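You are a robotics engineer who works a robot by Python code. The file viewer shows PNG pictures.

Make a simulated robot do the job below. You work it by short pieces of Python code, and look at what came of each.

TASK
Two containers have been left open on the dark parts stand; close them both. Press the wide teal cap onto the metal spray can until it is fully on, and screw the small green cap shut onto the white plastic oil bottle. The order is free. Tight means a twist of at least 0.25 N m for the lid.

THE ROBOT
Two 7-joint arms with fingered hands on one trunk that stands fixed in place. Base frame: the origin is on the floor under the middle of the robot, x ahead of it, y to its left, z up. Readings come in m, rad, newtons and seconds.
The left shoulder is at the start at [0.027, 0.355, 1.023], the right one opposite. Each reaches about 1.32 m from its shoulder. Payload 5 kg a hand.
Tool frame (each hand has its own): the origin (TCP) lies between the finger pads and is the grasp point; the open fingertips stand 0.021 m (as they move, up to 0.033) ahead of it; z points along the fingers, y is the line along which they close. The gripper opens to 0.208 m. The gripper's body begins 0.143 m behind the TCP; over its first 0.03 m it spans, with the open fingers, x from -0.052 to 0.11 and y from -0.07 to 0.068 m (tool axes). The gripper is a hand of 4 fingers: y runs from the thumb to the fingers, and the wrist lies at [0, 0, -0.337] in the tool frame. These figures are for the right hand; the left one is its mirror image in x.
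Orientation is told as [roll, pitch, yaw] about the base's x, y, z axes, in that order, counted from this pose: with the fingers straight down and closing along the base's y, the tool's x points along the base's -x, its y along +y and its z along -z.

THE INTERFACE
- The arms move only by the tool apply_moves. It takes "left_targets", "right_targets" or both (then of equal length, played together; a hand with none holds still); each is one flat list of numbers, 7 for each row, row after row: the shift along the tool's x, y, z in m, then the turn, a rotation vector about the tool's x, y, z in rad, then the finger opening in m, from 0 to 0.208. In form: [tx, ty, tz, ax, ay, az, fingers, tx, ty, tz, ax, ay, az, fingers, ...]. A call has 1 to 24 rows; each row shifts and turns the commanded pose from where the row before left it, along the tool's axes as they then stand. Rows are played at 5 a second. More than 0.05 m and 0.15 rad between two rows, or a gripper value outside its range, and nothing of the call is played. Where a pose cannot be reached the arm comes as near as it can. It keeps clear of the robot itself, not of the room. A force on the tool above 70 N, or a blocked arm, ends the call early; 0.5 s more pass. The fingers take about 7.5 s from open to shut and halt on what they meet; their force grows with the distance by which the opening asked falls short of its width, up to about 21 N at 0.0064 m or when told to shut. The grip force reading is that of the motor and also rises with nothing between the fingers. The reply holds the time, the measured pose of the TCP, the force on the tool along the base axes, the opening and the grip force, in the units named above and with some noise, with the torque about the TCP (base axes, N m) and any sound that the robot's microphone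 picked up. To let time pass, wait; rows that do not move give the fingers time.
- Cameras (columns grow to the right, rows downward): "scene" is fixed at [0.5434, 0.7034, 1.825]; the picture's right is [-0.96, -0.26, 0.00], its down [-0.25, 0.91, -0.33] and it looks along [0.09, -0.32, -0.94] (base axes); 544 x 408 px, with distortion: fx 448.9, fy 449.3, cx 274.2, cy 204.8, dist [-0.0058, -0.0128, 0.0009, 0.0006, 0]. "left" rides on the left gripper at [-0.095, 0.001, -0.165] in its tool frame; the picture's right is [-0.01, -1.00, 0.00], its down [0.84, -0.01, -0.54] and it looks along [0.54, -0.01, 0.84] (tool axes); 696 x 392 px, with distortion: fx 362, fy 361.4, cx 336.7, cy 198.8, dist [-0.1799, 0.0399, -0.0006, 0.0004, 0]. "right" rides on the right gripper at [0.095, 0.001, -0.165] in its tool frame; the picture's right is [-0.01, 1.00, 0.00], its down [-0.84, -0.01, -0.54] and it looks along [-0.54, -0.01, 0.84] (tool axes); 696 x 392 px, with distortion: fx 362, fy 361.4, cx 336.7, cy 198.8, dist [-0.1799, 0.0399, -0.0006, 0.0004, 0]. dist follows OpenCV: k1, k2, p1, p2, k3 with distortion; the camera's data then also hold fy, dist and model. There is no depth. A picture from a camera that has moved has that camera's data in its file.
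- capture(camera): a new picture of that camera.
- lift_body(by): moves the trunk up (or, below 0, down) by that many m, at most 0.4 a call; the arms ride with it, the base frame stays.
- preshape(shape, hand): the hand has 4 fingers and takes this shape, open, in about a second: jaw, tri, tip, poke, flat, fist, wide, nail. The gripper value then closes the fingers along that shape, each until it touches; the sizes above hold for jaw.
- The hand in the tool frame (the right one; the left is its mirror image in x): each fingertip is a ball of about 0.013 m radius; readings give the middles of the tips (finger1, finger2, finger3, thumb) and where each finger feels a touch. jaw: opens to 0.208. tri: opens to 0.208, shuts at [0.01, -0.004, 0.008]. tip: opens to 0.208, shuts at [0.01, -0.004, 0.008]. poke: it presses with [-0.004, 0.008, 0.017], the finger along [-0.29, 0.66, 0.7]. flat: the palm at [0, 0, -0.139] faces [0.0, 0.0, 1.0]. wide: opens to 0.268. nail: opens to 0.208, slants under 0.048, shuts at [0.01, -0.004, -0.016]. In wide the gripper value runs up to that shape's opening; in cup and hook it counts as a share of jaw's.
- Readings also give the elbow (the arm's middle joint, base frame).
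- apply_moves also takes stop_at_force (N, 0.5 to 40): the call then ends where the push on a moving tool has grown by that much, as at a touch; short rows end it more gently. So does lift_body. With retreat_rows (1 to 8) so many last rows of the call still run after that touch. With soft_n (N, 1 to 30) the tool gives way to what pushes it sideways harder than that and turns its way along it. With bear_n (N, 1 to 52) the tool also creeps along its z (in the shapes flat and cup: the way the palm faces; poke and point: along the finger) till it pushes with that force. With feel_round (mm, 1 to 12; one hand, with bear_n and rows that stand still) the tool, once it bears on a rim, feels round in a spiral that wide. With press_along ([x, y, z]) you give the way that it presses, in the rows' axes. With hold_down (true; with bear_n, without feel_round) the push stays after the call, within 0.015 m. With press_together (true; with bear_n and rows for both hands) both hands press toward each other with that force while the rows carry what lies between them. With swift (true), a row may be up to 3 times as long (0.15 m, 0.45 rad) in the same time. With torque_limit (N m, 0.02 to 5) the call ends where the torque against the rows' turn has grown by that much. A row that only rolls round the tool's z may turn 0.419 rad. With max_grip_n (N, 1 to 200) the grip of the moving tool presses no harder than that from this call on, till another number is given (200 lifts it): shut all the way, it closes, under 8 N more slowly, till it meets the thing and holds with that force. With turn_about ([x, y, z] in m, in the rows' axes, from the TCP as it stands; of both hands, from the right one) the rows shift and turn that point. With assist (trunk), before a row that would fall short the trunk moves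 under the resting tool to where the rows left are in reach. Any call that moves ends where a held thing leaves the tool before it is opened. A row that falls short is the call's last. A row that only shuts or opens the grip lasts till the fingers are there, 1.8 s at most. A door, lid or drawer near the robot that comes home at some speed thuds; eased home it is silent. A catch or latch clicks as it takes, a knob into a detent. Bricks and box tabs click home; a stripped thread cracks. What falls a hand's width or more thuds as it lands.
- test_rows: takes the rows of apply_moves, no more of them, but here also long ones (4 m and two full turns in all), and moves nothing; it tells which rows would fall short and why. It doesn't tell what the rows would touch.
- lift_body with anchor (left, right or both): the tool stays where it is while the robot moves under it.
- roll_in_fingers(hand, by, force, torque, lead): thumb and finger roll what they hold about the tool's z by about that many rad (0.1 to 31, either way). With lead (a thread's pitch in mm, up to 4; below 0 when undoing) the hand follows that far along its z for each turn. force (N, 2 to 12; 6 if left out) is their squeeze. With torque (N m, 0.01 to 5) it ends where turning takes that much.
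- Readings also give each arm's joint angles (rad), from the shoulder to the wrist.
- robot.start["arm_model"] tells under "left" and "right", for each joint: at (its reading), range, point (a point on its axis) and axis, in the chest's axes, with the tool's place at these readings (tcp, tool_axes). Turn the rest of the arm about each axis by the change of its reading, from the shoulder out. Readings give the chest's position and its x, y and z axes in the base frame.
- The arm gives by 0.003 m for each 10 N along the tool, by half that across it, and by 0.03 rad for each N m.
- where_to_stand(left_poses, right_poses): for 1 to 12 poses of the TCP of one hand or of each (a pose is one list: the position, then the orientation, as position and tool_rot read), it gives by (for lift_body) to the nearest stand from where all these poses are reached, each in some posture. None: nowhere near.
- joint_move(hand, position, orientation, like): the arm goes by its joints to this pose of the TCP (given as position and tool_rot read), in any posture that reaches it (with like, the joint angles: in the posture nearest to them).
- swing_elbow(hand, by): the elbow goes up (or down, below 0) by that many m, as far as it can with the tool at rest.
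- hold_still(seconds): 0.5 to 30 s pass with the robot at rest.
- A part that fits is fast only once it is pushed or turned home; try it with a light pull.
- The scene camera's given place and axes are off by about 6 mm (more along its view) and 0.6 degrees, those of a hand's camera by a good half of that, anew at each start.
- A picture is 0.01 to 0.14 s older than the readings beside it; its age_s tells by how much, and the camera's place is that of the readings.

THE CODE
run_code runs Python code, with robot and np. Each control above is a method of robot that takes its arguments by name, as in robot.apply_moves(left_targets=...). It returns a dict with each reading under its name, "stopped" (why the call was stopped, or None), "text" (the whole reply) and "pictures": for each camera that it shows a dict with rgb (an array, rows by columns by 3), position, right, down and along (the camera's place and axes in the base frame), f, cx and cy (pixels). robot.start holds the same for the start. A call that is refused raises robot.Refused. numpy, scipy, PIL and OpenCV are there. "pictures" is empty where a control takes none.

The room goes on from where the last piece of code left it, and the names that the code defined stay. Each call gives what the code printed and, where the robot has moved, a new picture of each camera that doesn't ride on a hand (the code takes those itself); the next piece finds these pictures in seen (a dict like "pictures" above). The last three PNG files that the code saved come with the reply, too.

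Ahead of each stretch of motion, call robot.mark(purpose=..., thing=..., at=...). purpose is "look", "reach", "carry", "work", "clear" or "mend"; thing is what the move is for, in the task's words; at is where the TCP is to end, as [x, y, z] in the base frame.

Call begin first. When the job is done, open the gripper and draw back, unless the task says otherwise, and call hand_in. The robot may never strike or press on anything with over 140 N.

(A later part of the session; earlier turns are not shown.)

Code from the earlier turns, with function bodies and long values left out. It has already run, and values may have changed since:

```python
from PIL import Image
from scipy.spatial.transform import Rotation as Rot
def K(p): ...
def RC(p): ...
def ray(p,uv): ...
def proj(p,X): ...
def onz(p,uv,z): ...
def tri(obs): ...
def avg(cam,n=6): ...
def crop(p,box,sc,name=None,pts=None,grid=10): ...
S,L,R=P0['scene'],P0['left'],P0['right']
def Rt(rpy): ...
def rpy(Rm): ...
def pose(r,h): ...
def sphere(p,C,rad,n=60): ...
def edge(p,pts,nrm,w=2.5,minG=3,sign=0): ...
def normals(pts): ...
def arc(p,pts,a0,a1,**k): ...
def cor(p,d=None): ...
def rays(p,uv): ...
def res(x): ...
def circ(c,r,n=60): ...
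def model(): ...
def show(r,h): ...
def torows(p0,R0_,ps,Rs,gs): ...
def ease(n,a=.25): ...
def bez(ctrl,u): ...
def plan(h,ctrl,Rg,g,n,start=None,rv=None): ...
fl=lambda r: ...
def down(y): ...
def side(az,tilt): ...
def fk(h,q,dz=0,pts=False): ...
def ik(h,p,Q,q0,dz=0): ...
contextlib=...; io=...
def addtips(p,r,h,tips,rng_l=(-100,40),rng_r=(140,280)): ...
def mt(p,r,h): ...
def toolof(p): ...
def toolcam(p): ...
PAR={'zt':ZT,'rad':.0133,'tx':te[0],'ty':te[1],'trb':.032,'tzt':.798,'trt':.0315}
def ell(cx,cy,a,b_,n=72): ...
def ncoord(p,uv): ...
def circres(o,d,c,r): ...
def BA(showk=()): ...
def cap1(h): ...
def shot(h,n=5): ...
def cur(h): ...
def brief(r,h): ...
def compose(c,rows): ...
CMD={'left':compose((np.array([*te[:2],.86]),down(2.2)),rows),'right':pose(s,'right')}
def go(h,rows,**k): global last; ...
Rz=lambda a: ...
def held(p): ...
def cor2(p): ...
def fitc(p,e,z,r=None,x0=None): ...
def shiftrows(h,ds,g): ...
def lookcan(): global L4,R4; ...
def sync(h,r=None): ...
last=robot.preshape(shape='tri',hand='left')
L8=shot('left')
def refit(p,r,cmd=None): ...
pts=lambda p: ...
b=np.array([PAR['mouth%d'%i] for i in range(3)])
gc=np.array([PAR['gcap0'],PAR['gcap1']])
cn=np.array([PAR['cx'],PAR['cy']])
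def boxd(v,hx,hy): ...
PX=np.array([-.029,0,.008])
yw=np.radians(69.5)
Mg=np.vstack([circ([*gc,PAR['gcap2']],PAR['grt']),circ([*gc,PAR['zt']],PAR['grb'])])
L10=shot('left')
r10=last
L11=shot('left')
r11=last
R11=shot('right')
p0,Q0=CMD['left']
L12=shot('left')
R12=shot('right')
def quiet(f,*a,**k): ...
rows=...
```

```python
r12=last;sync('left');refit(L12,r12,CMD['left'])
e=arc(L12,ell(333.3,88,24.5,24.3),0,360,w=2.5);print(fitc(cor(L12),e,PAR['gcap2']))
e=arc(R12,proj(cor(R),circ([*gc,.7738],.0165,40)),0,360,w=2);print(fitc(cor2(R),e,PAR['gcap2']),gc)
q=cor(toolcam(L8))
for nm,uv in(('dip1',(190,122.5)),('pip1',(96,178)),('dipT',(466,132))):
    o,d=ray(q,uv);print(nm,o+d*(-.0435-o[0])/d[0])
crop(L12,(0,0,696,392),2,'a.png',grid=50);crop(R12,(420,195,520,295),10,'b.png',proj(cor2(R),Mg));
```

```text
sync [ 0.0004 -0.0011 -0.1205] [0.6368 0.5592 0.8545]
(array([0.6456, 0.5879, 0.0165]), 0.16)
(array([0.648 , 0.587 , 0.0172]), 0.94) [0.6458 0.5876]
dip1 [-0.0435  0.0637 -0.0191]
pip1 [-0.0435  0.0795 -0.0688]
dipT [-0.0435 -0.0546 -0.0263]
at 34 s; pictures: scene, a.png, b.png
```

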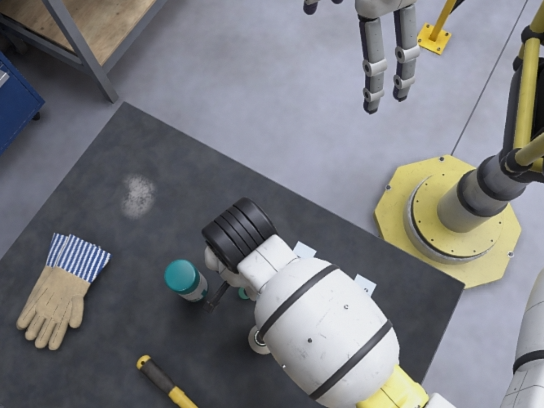

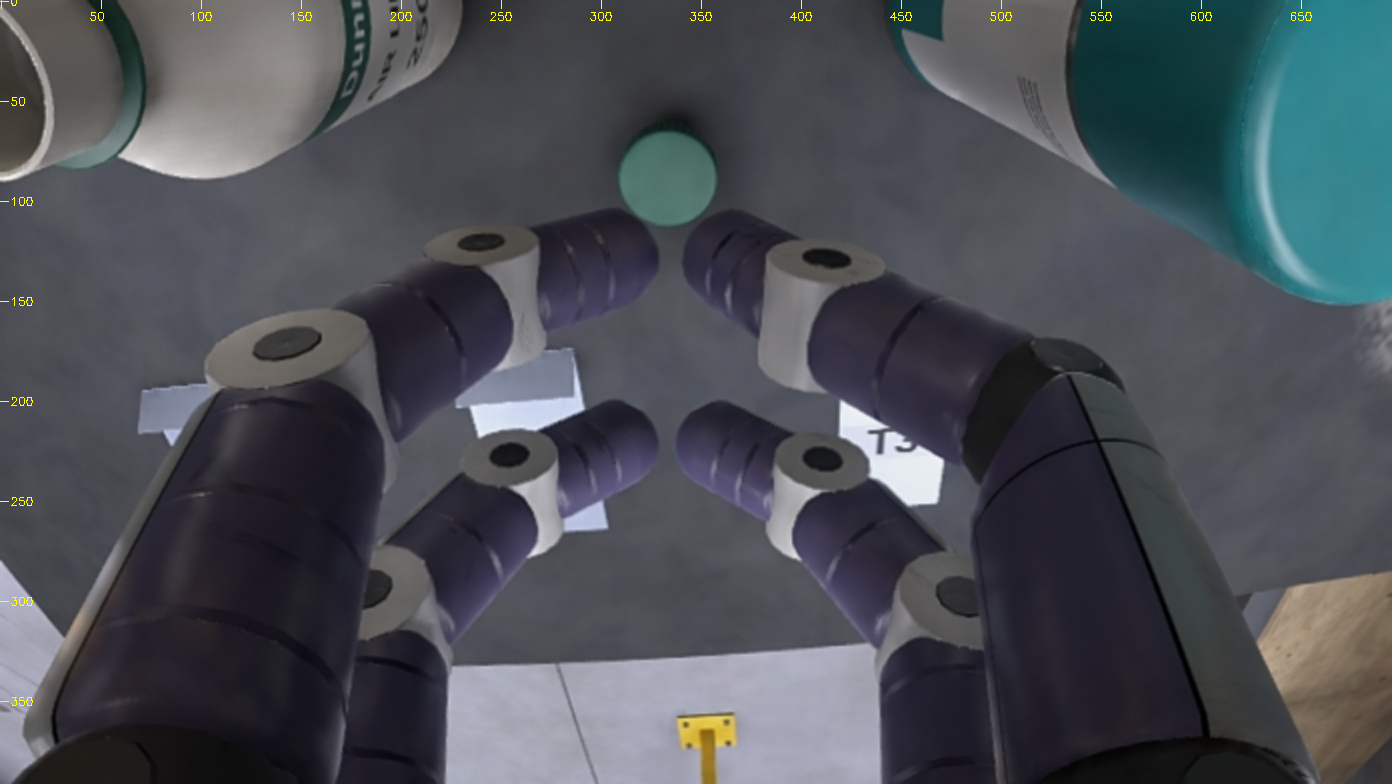

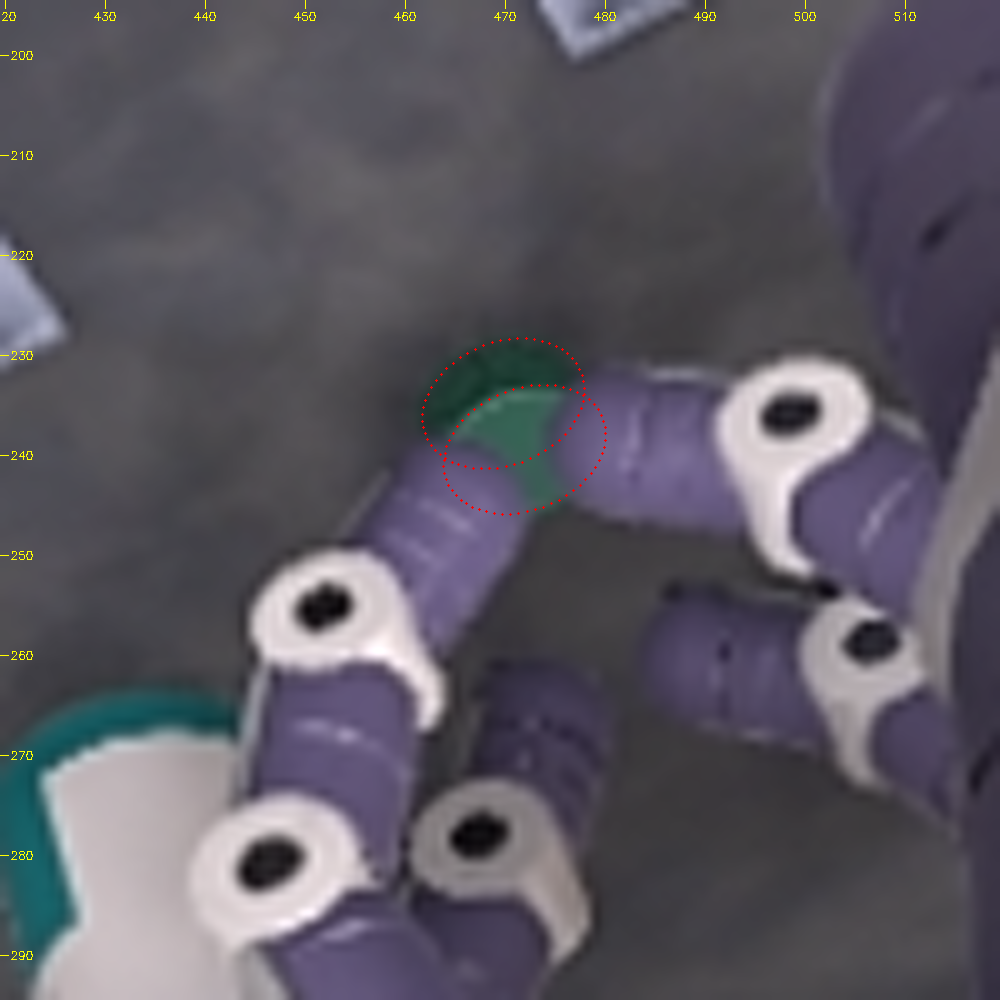

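```python
gc=np.array([.6457,.5878]);Q=down(yw);gt=np.array([*gc,.773])-Q@np.array([-.029,0,-.016])
robot.mark(purpose='mend',thing='small green cap',at=fl(gt))
last=robot.preshape(shape='nail',hand='left');brief(last,'left')
CMD['left']=(CMD['left'][0],Rot.from_matrix([pose(r12,'left')[1],pose(last,'left')[1],cur('left')[1],Rt([.0002,.0023,1.2118])]).mean().as_matrix());sync('left')
rows,ps,Rs=plan('left',[[gt[0]+.0008,gt[1]-.0003,.80]],Q,.045,24,start=CMD['left'])
go('left',rows)
L13=shot('left');r13=last;refit(L13,r13,CMD['left']);R13=shot('right')
Mg=np.vstack([circ([*gc,PAR['gcap2']],PAR['grt']),circ([*gc,PAR['zt']],PAR['grb'])])
crop(L13,(140,50,540,300),3,'a.png',proj(cor(L13),Mg),grid=20);crop(R13,(410,190,530,300),10,'b.png');
```

```text
time_s: 34.8
left_position: [0.6363, 0.5593, 0.8547]
left_tool_rot: [-0.003, 0.003, 1.21]
left_contact_force: [-0.6, 0.2, 0.6]
left_ft_torque: [-0.01, 0.01, 0.02]
left_opening: 0.1922
left_grip_force: 0.1
left_shape: nail
left_fingertips: [[-0.0281, 0.1072, 0.0119], [0.0283, 0.1078, 0.0125], [0.0292, -0.1119, 0.0101], [-0.0289, -0.1086, 0.0115]]
left_joint angles: [-0.698, 2.075, 0.812, 1.81, -1.206, 1.501, 0.222]
left_elbow: [0.2242, 0.7903, 1.2104]
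sync [-0.0008  0.0005  0.0025] [0.636  0.5596 0.857 ]
max step 0.0032 0.0
time_s: 42.9
left_position: [0.6359, 0.5597, 0.7965]
left_tool_rot: [-0.003, 0.003, 1.21]
left_contact_force: [-0.5, 0.3, 0.9]
left_ft_torque: [0.02, 0.02, -0.01]
left_opening: 0.0442
left_grip_force: 0.1
left_shape: nail
left_fingertips: [[-0.0296, 0.036, -0.016], [0.0284, 0.0346, -0.0148], [0.0286, -0.0346, -0.0145], [-0.0297, -0.0354, -0.0141]]
left_joint angles: [-0.756, 2.059, 0.782, 1.843, -1.257, 1.421, 0.237]
left_elbow: [0.2287, 0.7913, 1.1936]
left joints allow a turn about the tool's z of: [3.142, -2.967]
cam-tool [0.6347 0.5576 0.7971] [-0.0028  0.0022  1.2115] cmd [0.6363 0.5603 0.8   ] [0.    0.    1.213]
at 43 s; pictures: scene, a.png, b.png
```

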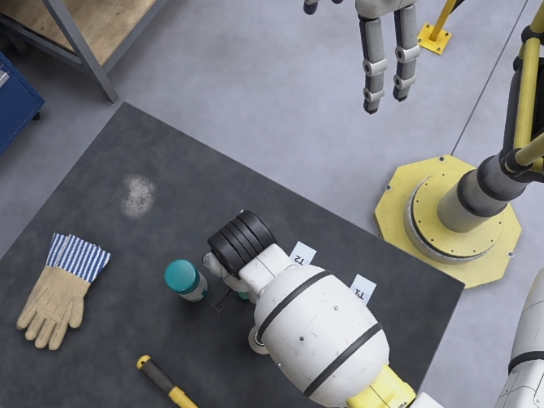

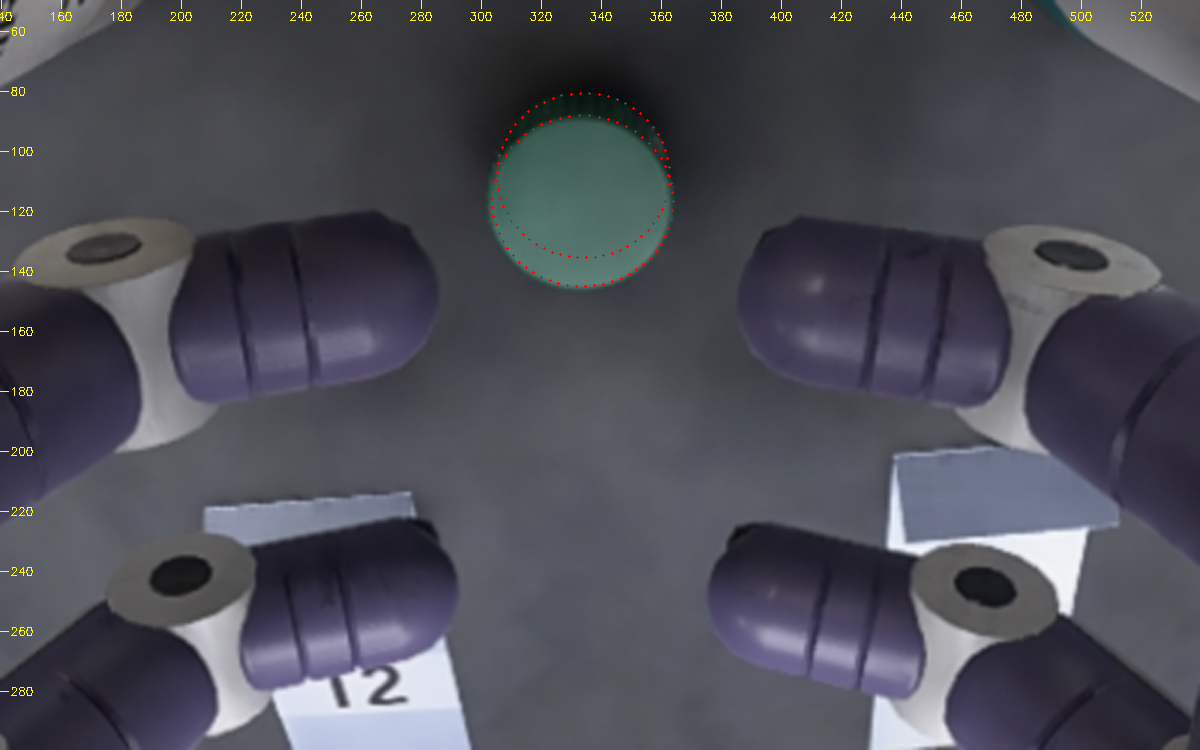

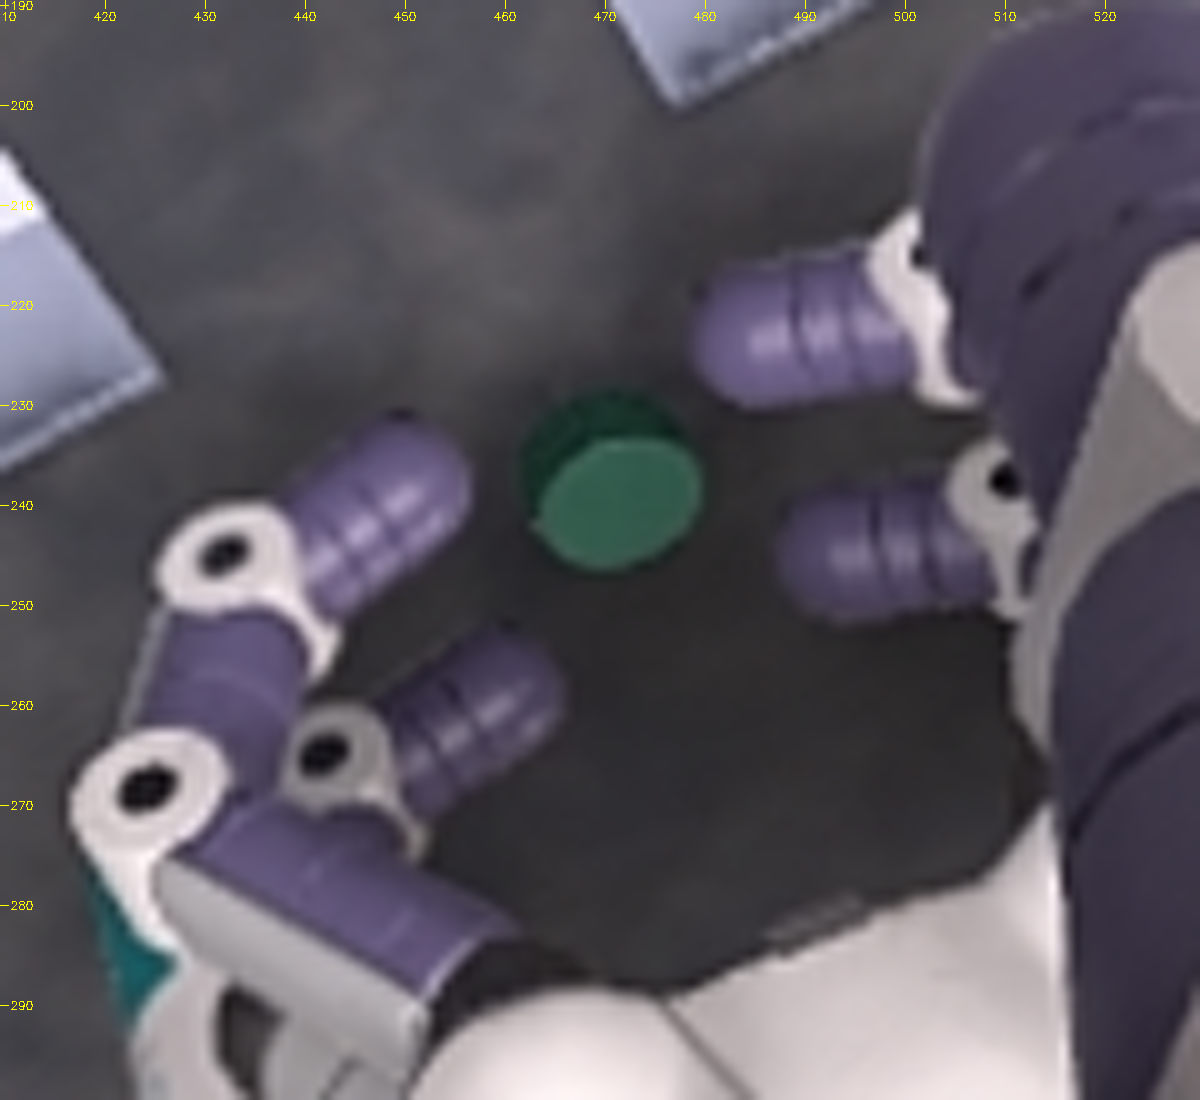

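```python
CMD['left']=(CMD['left'][0],Rt([-.002,.002,1.211]));sync('left')
e=arc(L13,ell(333.3,117,30,28.5),0,360,w=2.5);c,_=fitc(cor(L13),e,PAR['gcap2']+.001);T=toolof(L13);print(c,T[0])
d=np.r_[c[:2],0]-(T[0]+down(yw)@[-.029,0,0])*[1,1,0];print(d)
p0=CMD['left'][0]
rows,ps,Rs=plan('left',[p0+d+[0,0,-.015],[*(p0+d)[:2],.766]],down(yw),.045,5,start=CMD['left'])
Qn=down(yw)
rows=np.vstack([rows,[[0,0,z,0,0,0,.045] for z in(.0025,.002,.0015,.001,.001,.001,.001,0)]])
go('left',rows,stop_at_force=3)
L14=shot('left');r14=last;refit(L14,r14);sync('left')
crop(L14,(240,60,440,280),5,'a.png',proj(cor(L14),Mg));
```

```text
sync [ 0.0009 -0.002  -0.0026] [0.6372 0.5584 0.7974]
[0.6452 0.5879 0.0164] [0.636  0.5594 0.7978]
[-0.001   0.0014  0.    ]
max step 0.0083 0.001
time_s: 46.3
left_position: [0.6365, 0.5612, 0.7569]
left_tool_rot: [0.001, -0.005, 1.212]
left_contact_force: [-0.2, 0.3, 0.9]
left_ft_torque: [0.0, 0.01, -0.02]
left_opening: 0.0444
left_grip_force: 0.0
left_shape: nail
left_fingertips: [[-0.0296, 0.036, -0.016], [0.0279, 0.034, -0.0156], [0.0286, -0.0355, -0.0162], [-0.0297, -0.0354, -0.0141]]
left_touch: [-, -, [0.0349, -0.0271, -0.0026], -]
left_joint angles: [-0.791, 2.061, 0.745, 1.857, -1.29, 1.361, 0.248]
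left_elbow: [0.2364, 0.7941, 1.1841]
left joints allow a turn about the tool's z of: [3.316, -2.967]
stopped in row 12 (left hand): the force on the tool changed by as much as was asked; the commanded pose now lies on the row's line, as far along as the tool got
cam-tool [0.6349 0.5596 0.7575] [ 0.0031 -0.0026  1.2116] cmd [0.6362 0.5598 0.756 ] [0.    0.    1.213]
sync [-0.0004  0.0004  0.0023] [0.6358 0.5602 0.7583]
at 46 s; pictures: scene, a.png
```

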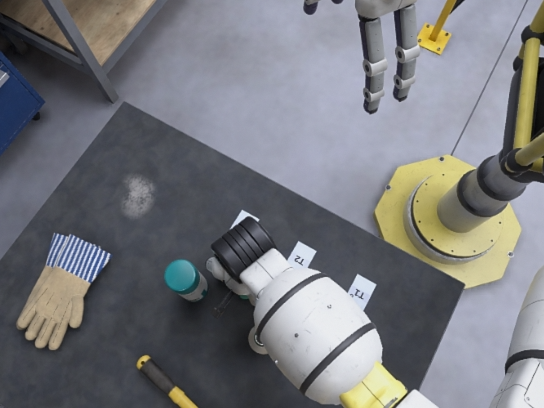

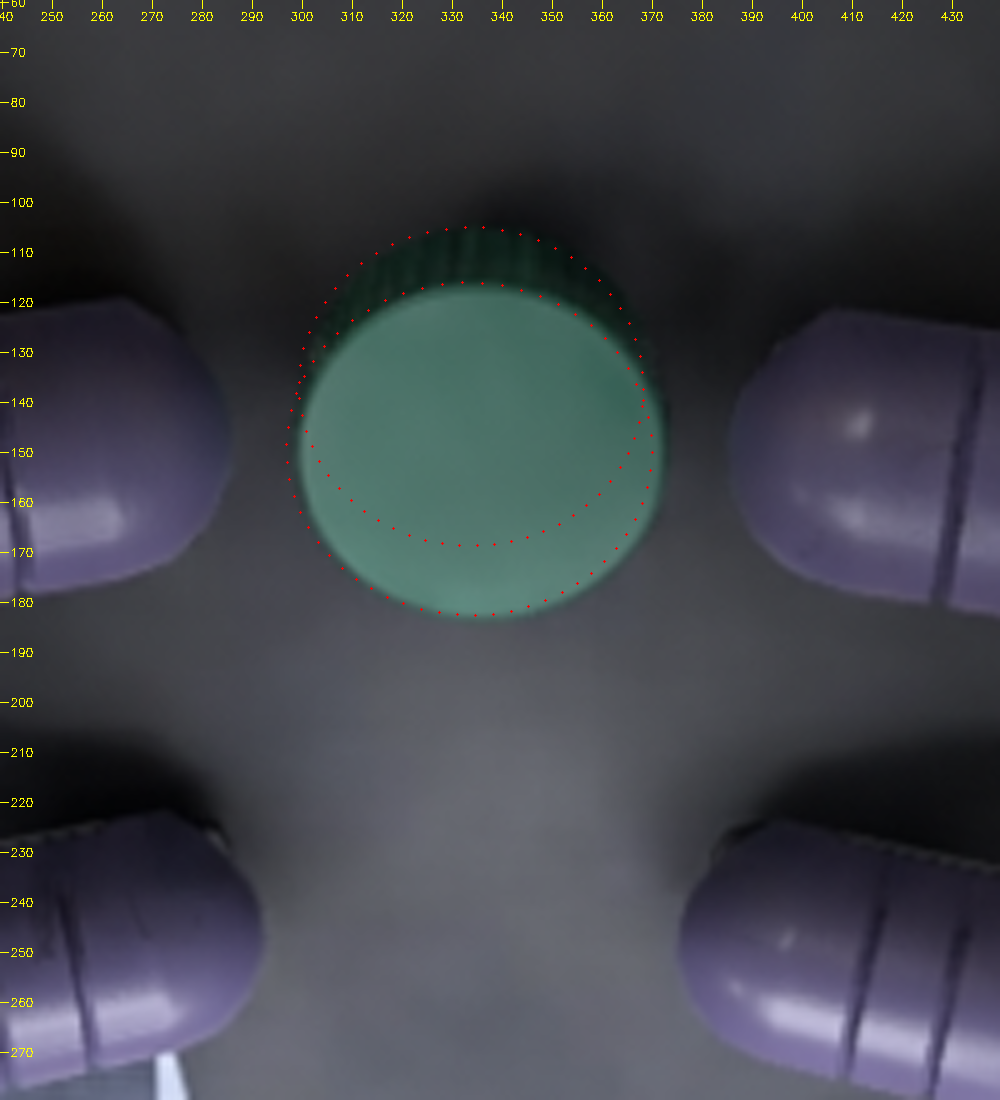

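```python
go('left',np.zeros((3,7)),max_grip_n=5,bear_n=3)
L15=shot('left');r15=last;refit(L15,r15);sync('left')
crop(L15,(240,60,440,280),5,'a.png',proj(cor(L15),Mg));
```

```text
time_s: 49.0
left_position: [0.6367, 0.5602, 0.7556]
left_tool_rot: [0.0, -0.008, 1.209]
left_contact_force: [-0.2, -1.2, 4.9]
left_mean force: [1.1, -0.38, 2.83]
left_ft_torque: [0.03, -0.11, -0.08]
left_opening: 0.0152
left_grip_force: 4.8
left_shape: nail
left_fingertips: [[-0.0301, 0.028, -0.0155], [0.0291, 0.0107, -0.0159], [0.0289, -0.0108, -0.0152], [-0.0295, -0.027, -0.0154]]
left_touch: [[-0.0302, 0.0174, -0.016], -, -, [-0.0282, -0.0183, -0.0101]]
left_joint angles: [-0.791, 2.063, 0.744, 1.861, -1.295, 1.356, 0.248]
left_elbow: [0.2357, 0.7912, 1.1832]
left joints allow a turn about the tool's z of: [3.316, -2.967]
cam-tool [0.6366 0.5589 0.7568] [ 0.0009 -0.006   1.2107] cmd [0.6358 0.5602 0.7583] [0.    0.    1.213]
sync [ 0.0003  0.0006 -0.0023] [0.6361 0.5608 0.756 ]
at 49 s; pictures: scene, a.png
```

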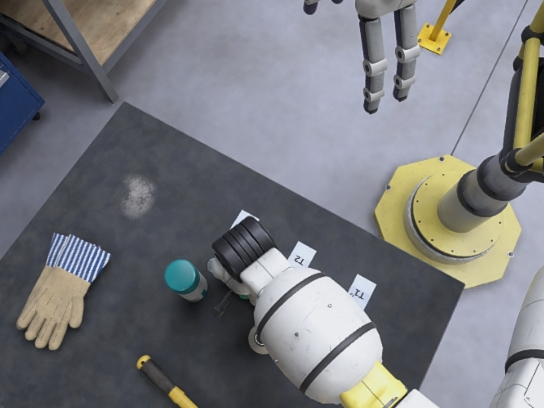

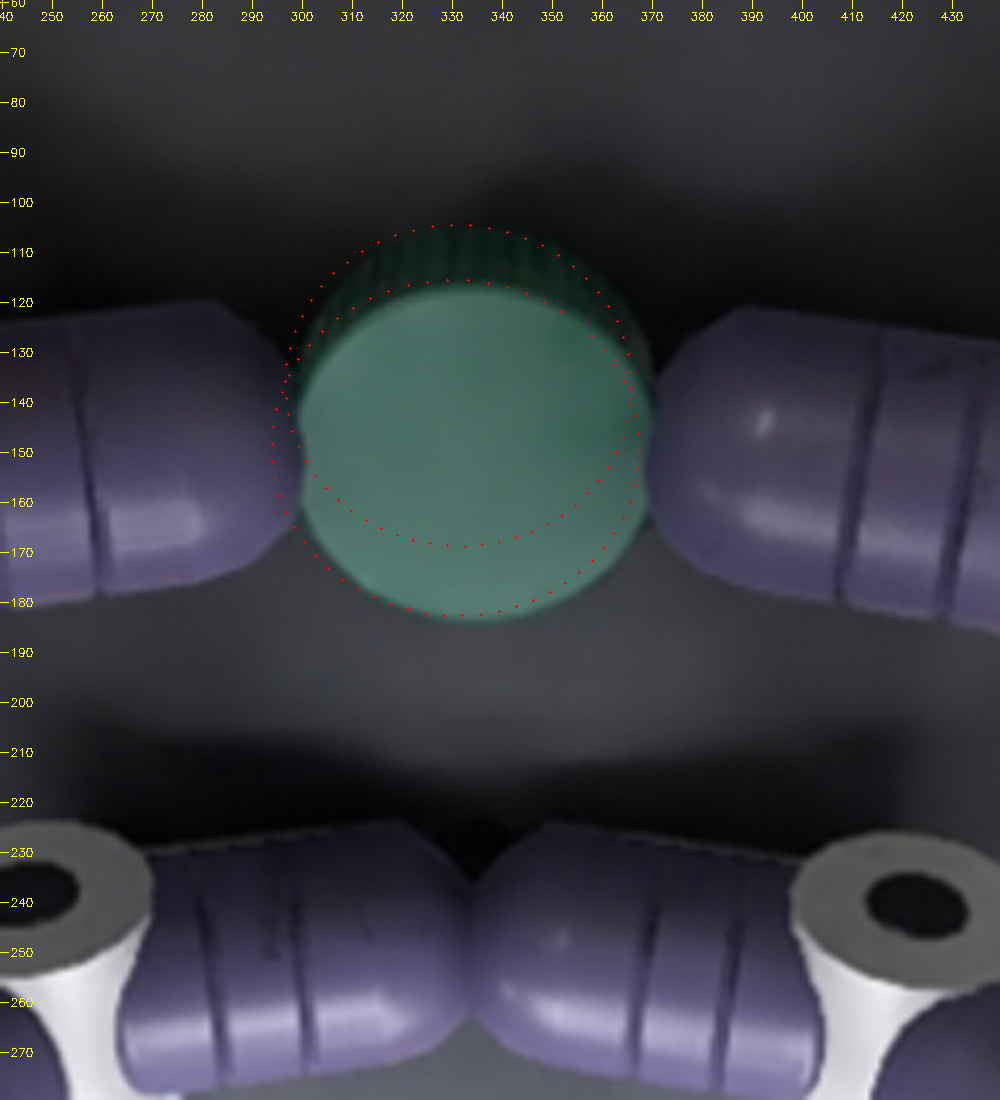

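```python
robot.mark(purpose='carry',thing='small green cap',at=fl(np.array([*b[:2],.935])-down(4.15)@np.array([-.029,0,-.016])))
go('left',shiftrows('left',[[0,0,.003],[0,0,.006],[0,0,.008],[0,0,.008]],0))
L16=shot('left');R16=shot('right')
Image.fromarray(np.hstack([crop(L15,(285,95,385,195),7),crop(L16,(285,95,385,195),7)])).save('a.png');crop(R16,(420,195,520,295),10,'b.png');
```

```text
time_s: 50.3
left_position: [0.636, 0.5617, 0.7804]
left_tool_rot: [0.001, -0.005, 1.212]
left_contact_force: [0.8, -0.2, -0.2]
left_ft_torque: [-0.03, 0.04, -0.01]
left_opening: 0.0148
left_grip_force: 4.8
left_shape: nail
left_fingertips: [[-0.0301, 0.028, -0.0155], [0.0291, 0.0107, -0.0159], [0.0289, -0.0108, -0.0152], [-0.0283, -0.0267, -0.0149]]
left_touch: [[-0.0299, 0.0167, -0.016], -, -, [-0.0284, -0.0161, -0.0152]]
left_joint angles: [-0.757, 2.066, 0.747, 1.85, -1.269, 1.389, 0.239]
left_elbow: [0.232, 0.7918, 1.1918]
left joints allow a turn about the tool's z of: [3.142, -2.967]
cam-tool [0.6351 0.5612 0.7801] [ 0.0016 -0.0034  1.2126] cmd [0.6361 0.5608 0.781 ] [0.    0.    1.213]
at 50 s; pictures: scene, a.png, b.png
```

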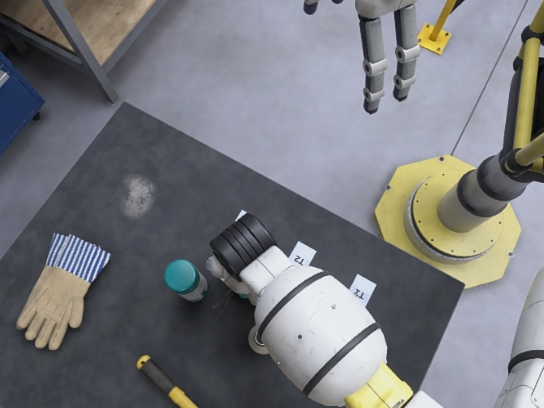

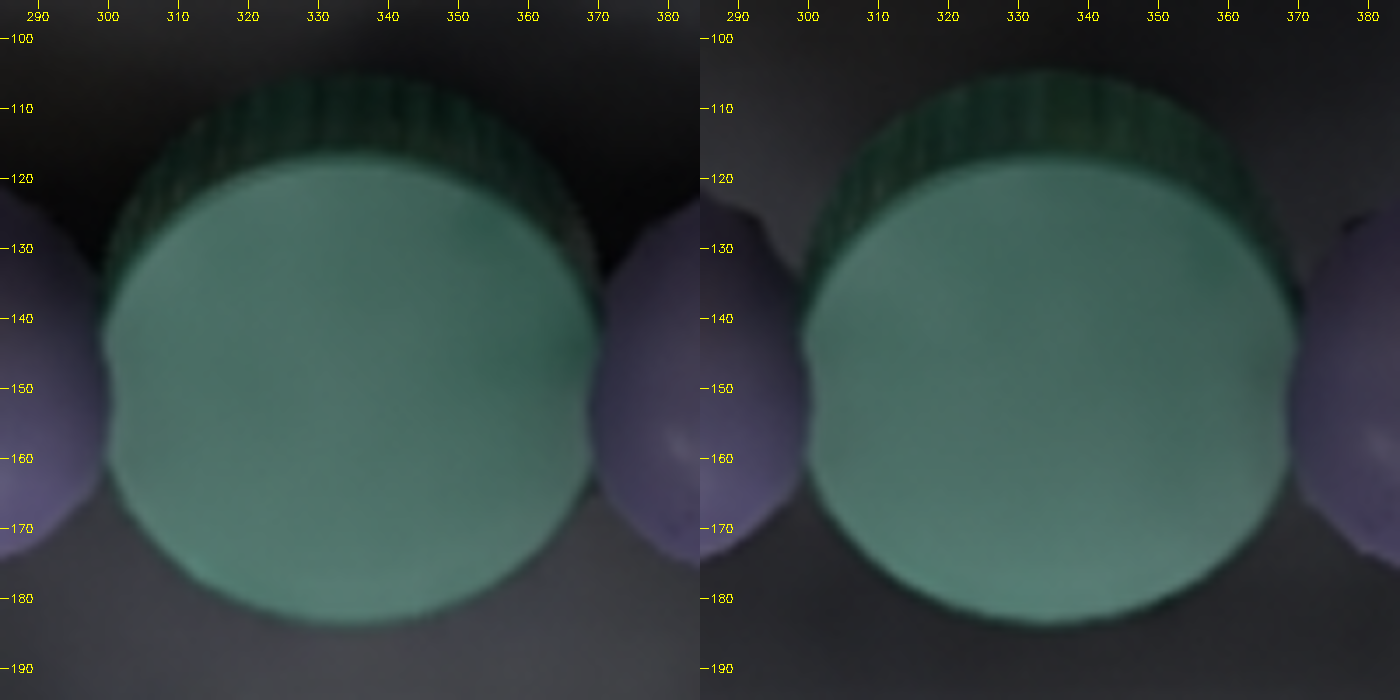

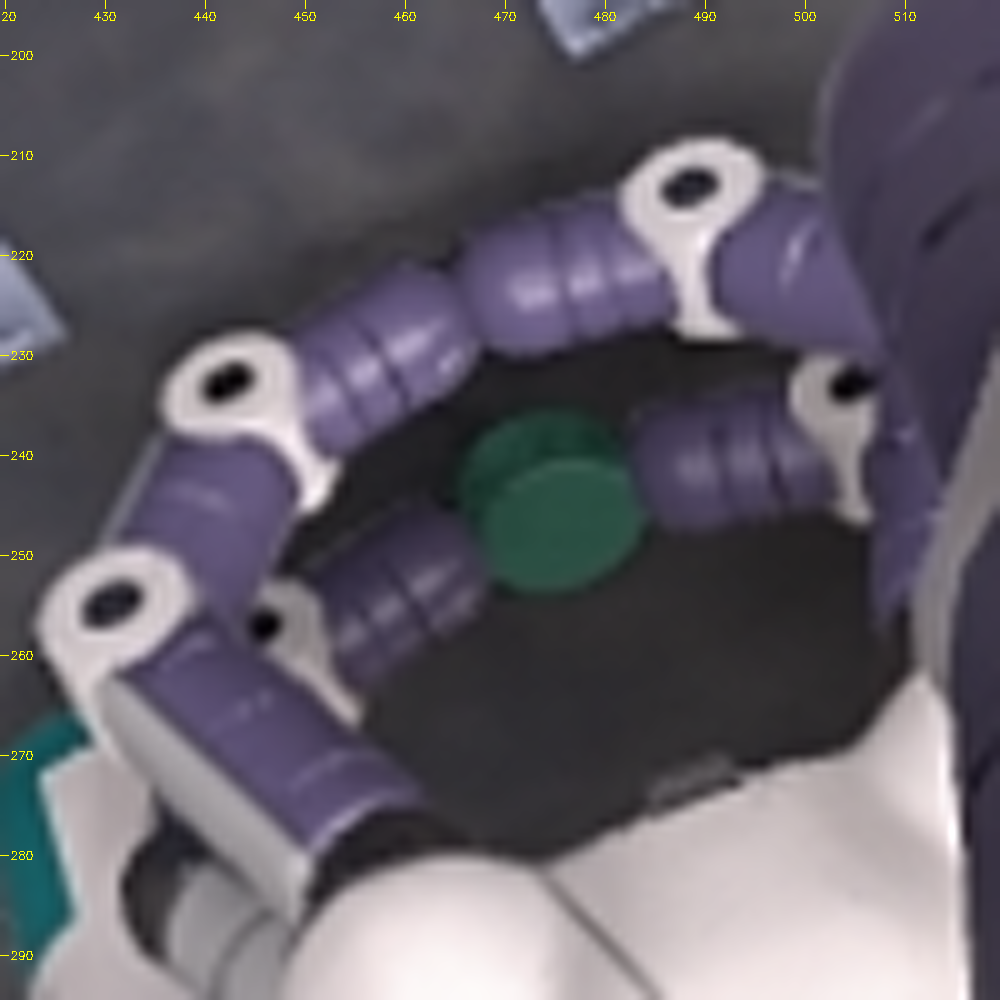

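```python
PN=np.array([-.029,0,-.016])
AZ,TL=1.34,.012;QR=side(AZ,TL);GR=np.array([*b[:2],.832])-QR[:,2]*.012
pre=GR-QR[:,2]*.075
rr,psr,Rsr=plan('right',[pre-QR[:,2]*.22+[0,0,.08],pre-QR[:,2]*.12+[0,0,.01],pre],QR,.095,24,start=CMD['right'])
p0,Q0=CMD['left'];c0=p0+Q0@PN;n=24
u=np.r_[np.zeros(8),ease(16,.15)];w=np.r_[ease(11,.25),np.ones(13)]
cs=np.c_[c0[0]+(b[0]-c0[0])*u,c0[1]+(b[1]-c0[1])*u,c0[2]+(.985-c0[2])*w];Rsl=[Rz(2.0*k)@Q0 for k in u]
psl=np.array([c-Q@PN for c,Q in zip(cs,Rsl)]);rl=torows(p0,Q0,psl,Rsl,[0]*n);print(np.abs(rl[:,5]).max(),psl[:11,2])
box=np.array([[x,y,z] for x in(-.05,0,.05) for y in(-.13,-.06,0,.06,.13) for z in(.02,-.06,-.14)]+[[x,y,z] for x in(-.06,.06) for y in(-.07,.07) for z in(-.2,-.3)])
for i in range(8,24,2):
    A=psr[i]+np.vstack([box,[.11,0,-.165]])@Rsr[i].T;B=psl[i]+np.vstack([box-[0,0,.02],[-.11,0,-.165]])@Rsl[i].T
    print(i,psr[i],'minz',A[:,2].min().round(3),'hands',np.linalg.norm(A[:,None]-B[None],axis=2).min().round(3),'can',np.linalg.norm(A[:,:2]-cn,axis=1).min().round(3))
print(robot.test_rows(left_targets=fl(rl),right_targets=fl(rr))['text'])
r2_=torows(*CMD['right'],list(psr[1::2])+[pre+(GR-pre)*k for k in np.linspace(.125,1,8)],Rsr[1::2]+[QR]*8,[.095]*20)
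print(robot.test_rows(right_targets=fl(r2_))['text'])
```

```text
max step 0.0307 0.15
0.1463414634146343 [0.7851 0.7975 0.8182 0.8409 0.8636 0.8864 0.9091 0.9318 0.9525 0.9649
 0.969 ]
8 [0.529  0.2872 1.019 ] minz 0.923 hands 0.109 can 0.272
10 [0.5256 0.3318 0.977 ] minz 0.868 hands 0.083 can 0.232
12 [0.5245 0.3782 0.9368] minz 0.823 hands 0.051 can 0.196
14 [0.5265 0.427  0.8996] minz 0.79 hands 0.019 can 0.163
16 [0.5323 0.4791 0.8677] minz 0.771 hands 0.017 can 0.133
18 [0.542  0.5326 0.8453] minz 0.768 hands 0.056 can 0.106
20 [0.5506 0.5715 0.836 ] minz 0.776 hands 0.081 can 0.09
22 [0.5553 0.5913 0.8333] minz 0.776 hands 0.086 can 0.083
every row is in reach
left fingertips at the last pose, as now bent (base frame): [[0.578, 0.65, 0.985], [0.634, 0.671, 0.985], [0.633, 0.693, 0.985], [0.574, 0.704, 0.984]]
right fingertips at the last pose, as now bent (base frame): [[0.672, 0.575, 0.861], [0.672, 0.574, 0.803], [0.446, 0.627, 0.803], [0.445, 0.627, 0.861]]
every row is in reach
right fingertips at the last pose, as now bent (base frame): [[0.689, 0.648, 0.86], [0.689, 0.647, 0.802], [0.463, 0.701, 0.802], [0.462, 0.701, 0.86]]
at 50 s; pictures: scene
```

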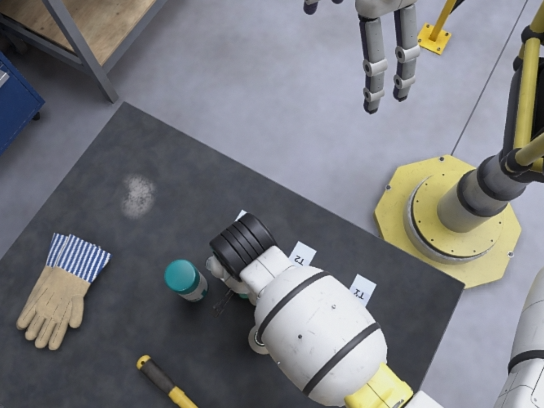

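```python
pre=GR-QR[:,2]*.16+[0,0,.012]
pr,Qr=CMD['right'];uu=ease(24,.2);psr=bez([pr,pre-QR[:,2]*.2+[0,0,.14],pre-QR[:,2]*.1+[0,0,.04],pre],uu)
rv=Rot.from_matrix(QR@Qr.T).as_rotvec();Rsr=[Rot.from_rotvec(rv*k).as_matrix()@Qr for k in uu];rr=torows(pr,Qr,psr,Rsr,[.095]*24);print(np.linalg.norm(rr[:,3:6],axis=1).max())
for i in range(7,24,2):
    A=psr[i]+np.vstack([box,[.11,0,-.165]])@Rsr[i].T;B=psl[i]+np.vstack([box-[0,0,.02],[-.11,0,-.165]])@Rsl[i].T
    print(i,psr[i],'minz',A[:,2].min().round(3),'hands',np.linalg.norm(A[:,None]-B[None],axis=2).min().round(3),'can',np.linalg.norm(A[:,:2]-cn,axis=1).min().round(3))
print(robot.test_rows(left_targets=fl(rl),right_targets=fl(rr))['text'])
r2_=torows(*CMD['right'],list(psr[1::2])+[pre+(GR-pre)*k for k in ease(10)],Rsr[1::2]+[QR]*10,[.095]*22)
print(robot.test_rows(right_targets=fl(r2_))['text'])
```

```text
0.14060950257503307
7 [0.5212 0.2536 1.0534] minz 0.964 hands 0.143 can 0.307
9 [0.5156 0.2882 1.0188] minz 0.914 hands 0.116 can 0.274
11 [0.5126 0.3234 0.9846] minz 0.872 hands 0.093 can 0.244
13 [0.5122 0.3595 0.9511] minz 0.838 hands 0.056 can 0.219
15 [0.5147 0.3967 0.9191] minz 0.813 hands 0.054 can 0.198
17 [0.5202 0.4355 0.8893] minz 0.798 hands 0.04 can 0.179
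19 [0.5281 0.4751 0.8639] minz 0.793 hands 0.051 can 0.161
21 [0.5343 0.5018 0.8501] minz 0.793 hands 0.074 can 0.15
23 [0.5364 0.511  0.8461] minz 0.788 hands 0.078 can 0.146
every row is in reach
left fingertips at the last pose, as now bent (base frame): [[0.578, 0.65, 0.985], [0.634, 0.671, 0.985], [0.633, 0.693, 0.985], [0.574, 0.704, 0.984]]
right fingertips at the last pose, as now bent (base frame): [[0.652, 0.492, 0.874], [0.652, 0.492, 0.816], [0.426, 0.545, 0.816], [0.425, 0.545, 0.874]]
every row is in reach
right fingertips at the last pose, as now bent (base frame): [[0.689, 0.648, 0.86], [0.689, 0.647, 0.802], [0.463, 0.7, 0.802], [0.462, 0.7, 0.86]]
at 50 s; pictures: scene
```

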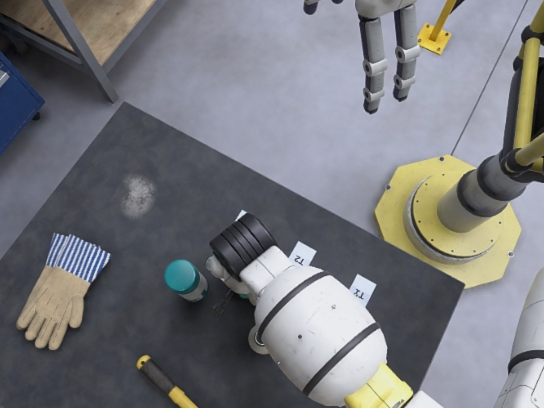

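```python
def go2(rl,rr,**k):
    global last
    last=robot.apply_moves(left_targets=fl(rl),right_targets=fl(rr),**k);CMD['left']=compose(CMD['left'],rl);CMD['right']=compose(CMD['right'],rr);brief(last,'both')
    for h in CMD:
        c=cur(h);print(h,'cam-tool',c[0],'cmd',CMD[h][0],'rot err',Rot.from_matrix(c[1]@CMD[h][1].T).as_rotvec())
go2(rl,rr)
L17=shot('left');R17=shot('right');r17=last;refit(L17,r17,CMD['left']);refit(R17,r17,CMD['right'])
def Mb(b):return np.vstack([circ(b,PAR['mr']),circ([*b[:2],PAR['bz1']],PAR['br']),circ([*b[:2],PAR['bz2']],PAR['br']),circ([*b[:2],PAR['zt']],PAR['br'])])
crop(L17,(240,20,440,220),5,'a.png',proj(cor(L17),Mb(b)));crop(R17,(0,0,696,392),2,'b.png',proj(cor(R17),Mb(b)),grid=50);
```

```text
time_s: 55.5
left_position: [0.6065, 0.6799, 0.9689]
left_tool_rot: [-0.008, 0.001, -3.076]
left_contact_force: [-0.7, 0.1, -0.3]
left_ft_torque: [0.04, 0.07, 0.0]
left_opening: 0.0147
left_grip_force: 4.1
left_shape: nail
left_fingertips: [[-0.0289, 0.0276, -0.0153], [0.0291, 0.0107, -0.0159], [0.0289, -0.0108, -0.0152], [-0.029, -0.0264, -0.0166]]
left_touch: [[-0.0295, 0.0181, -0.0152], -, -, [-0.0285, -0.0158, -0.016]]
left_joint angles: [-0.347, 2.066, 0.541, 1.653, -1.11, 1.646, 1.96]
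left_elbow: [0.1497, 0.795, 1.2556]
right_position: [0.5369, 0.509, 0.8443]
right_tool_rot: [0.061, 1.556, -1.741]
right_contact_force: [-0.2, -0.3, -0.1]
right_ft_torque: [0.0, 0.0, -0.06]
right_opening: 0.0949
right_grip_force: 0.0
right_shape: jaw
right_fingertips: [[0.0289, 0.0596, 0.0074], [-0.0294, 0.0597, 0.0081], [-0.029, -0.0601, 0.008], [0.0291, -0.061, 0.0091]]
right_joint angles: [1.068, -0.066, -1.44, 1.676, 0.066, -0.379, 2.527]
right_elbow: [0.4655, -0.2871, 0.7724]
left joints allow a turn about the tool's z of: [5.061, -1.396]
right joints allow a turn about the tool's z of: [1.745, -2.967]
trunk travel left (down, up): [-0.403, 0.218]
chest position: [0.0059, 0.0017, 1.0253]
chest axes: [[0.9997, -0.0001, -0.0252], [0.0001, 1.0, 0.0001], [0.0252, -0.0001, 0.9997]]
left cam-tool [0.6044 0.6791 0.9693] cmd [0.6047 0.6805 0.969 ] rot err [ 0.0079 -0.0033 -0.005 ]
right cam-tool [0.5367 0.508  0.8454] cmd [0.5364 0.511  0.8461] rot err [-0.0037 -0.0022  0.0016]
at 55 s; pictures: scene, a.png, b.png
```

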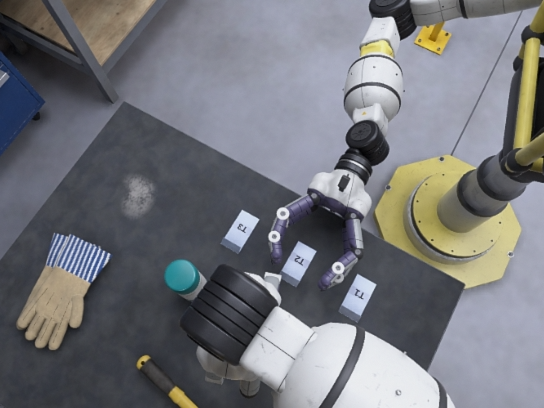

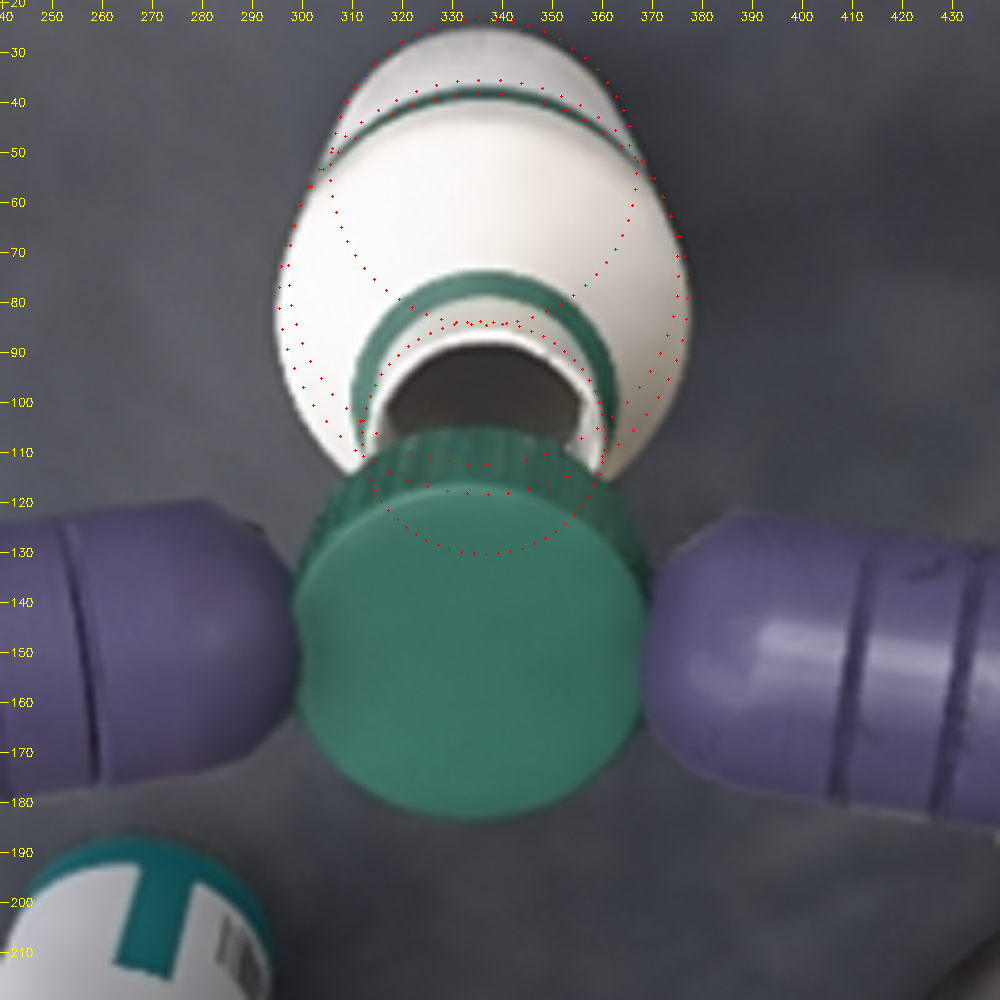

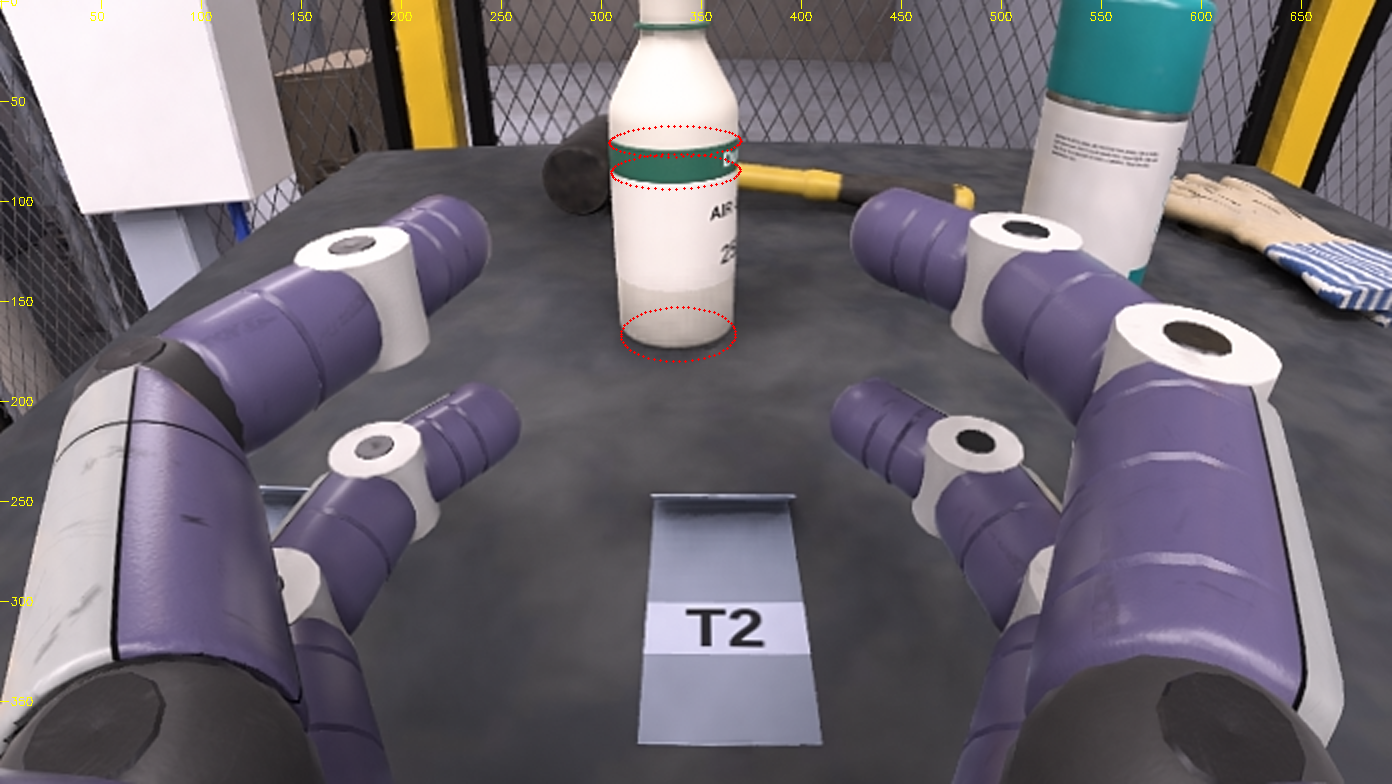

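```python
crop(R17,(505,0,620,95),10,'a.png')
crop(L12,(490,0,600,100),9,'b.png')
Image.fromarray(np.hstack([crop(R17,(295,0,385,185),6),crop(R17,(310,207,420,392),6,pts=pts(R17))])).save('c.png');print(pts(R17))
```

```text
[[668.1425 359.0396]
 [595.8662 365.5277]
 [411.9727 378.5313]
 [318.3421 377.4262]
 [438.1884 189.0302]
 [589.5889 251.436 ]
 [533.4069 252.3428]
 [394.0644 254.5122]
 [327.3711 254.3777]]
at 55 s; pictures: a.png, b.png, c.png
```

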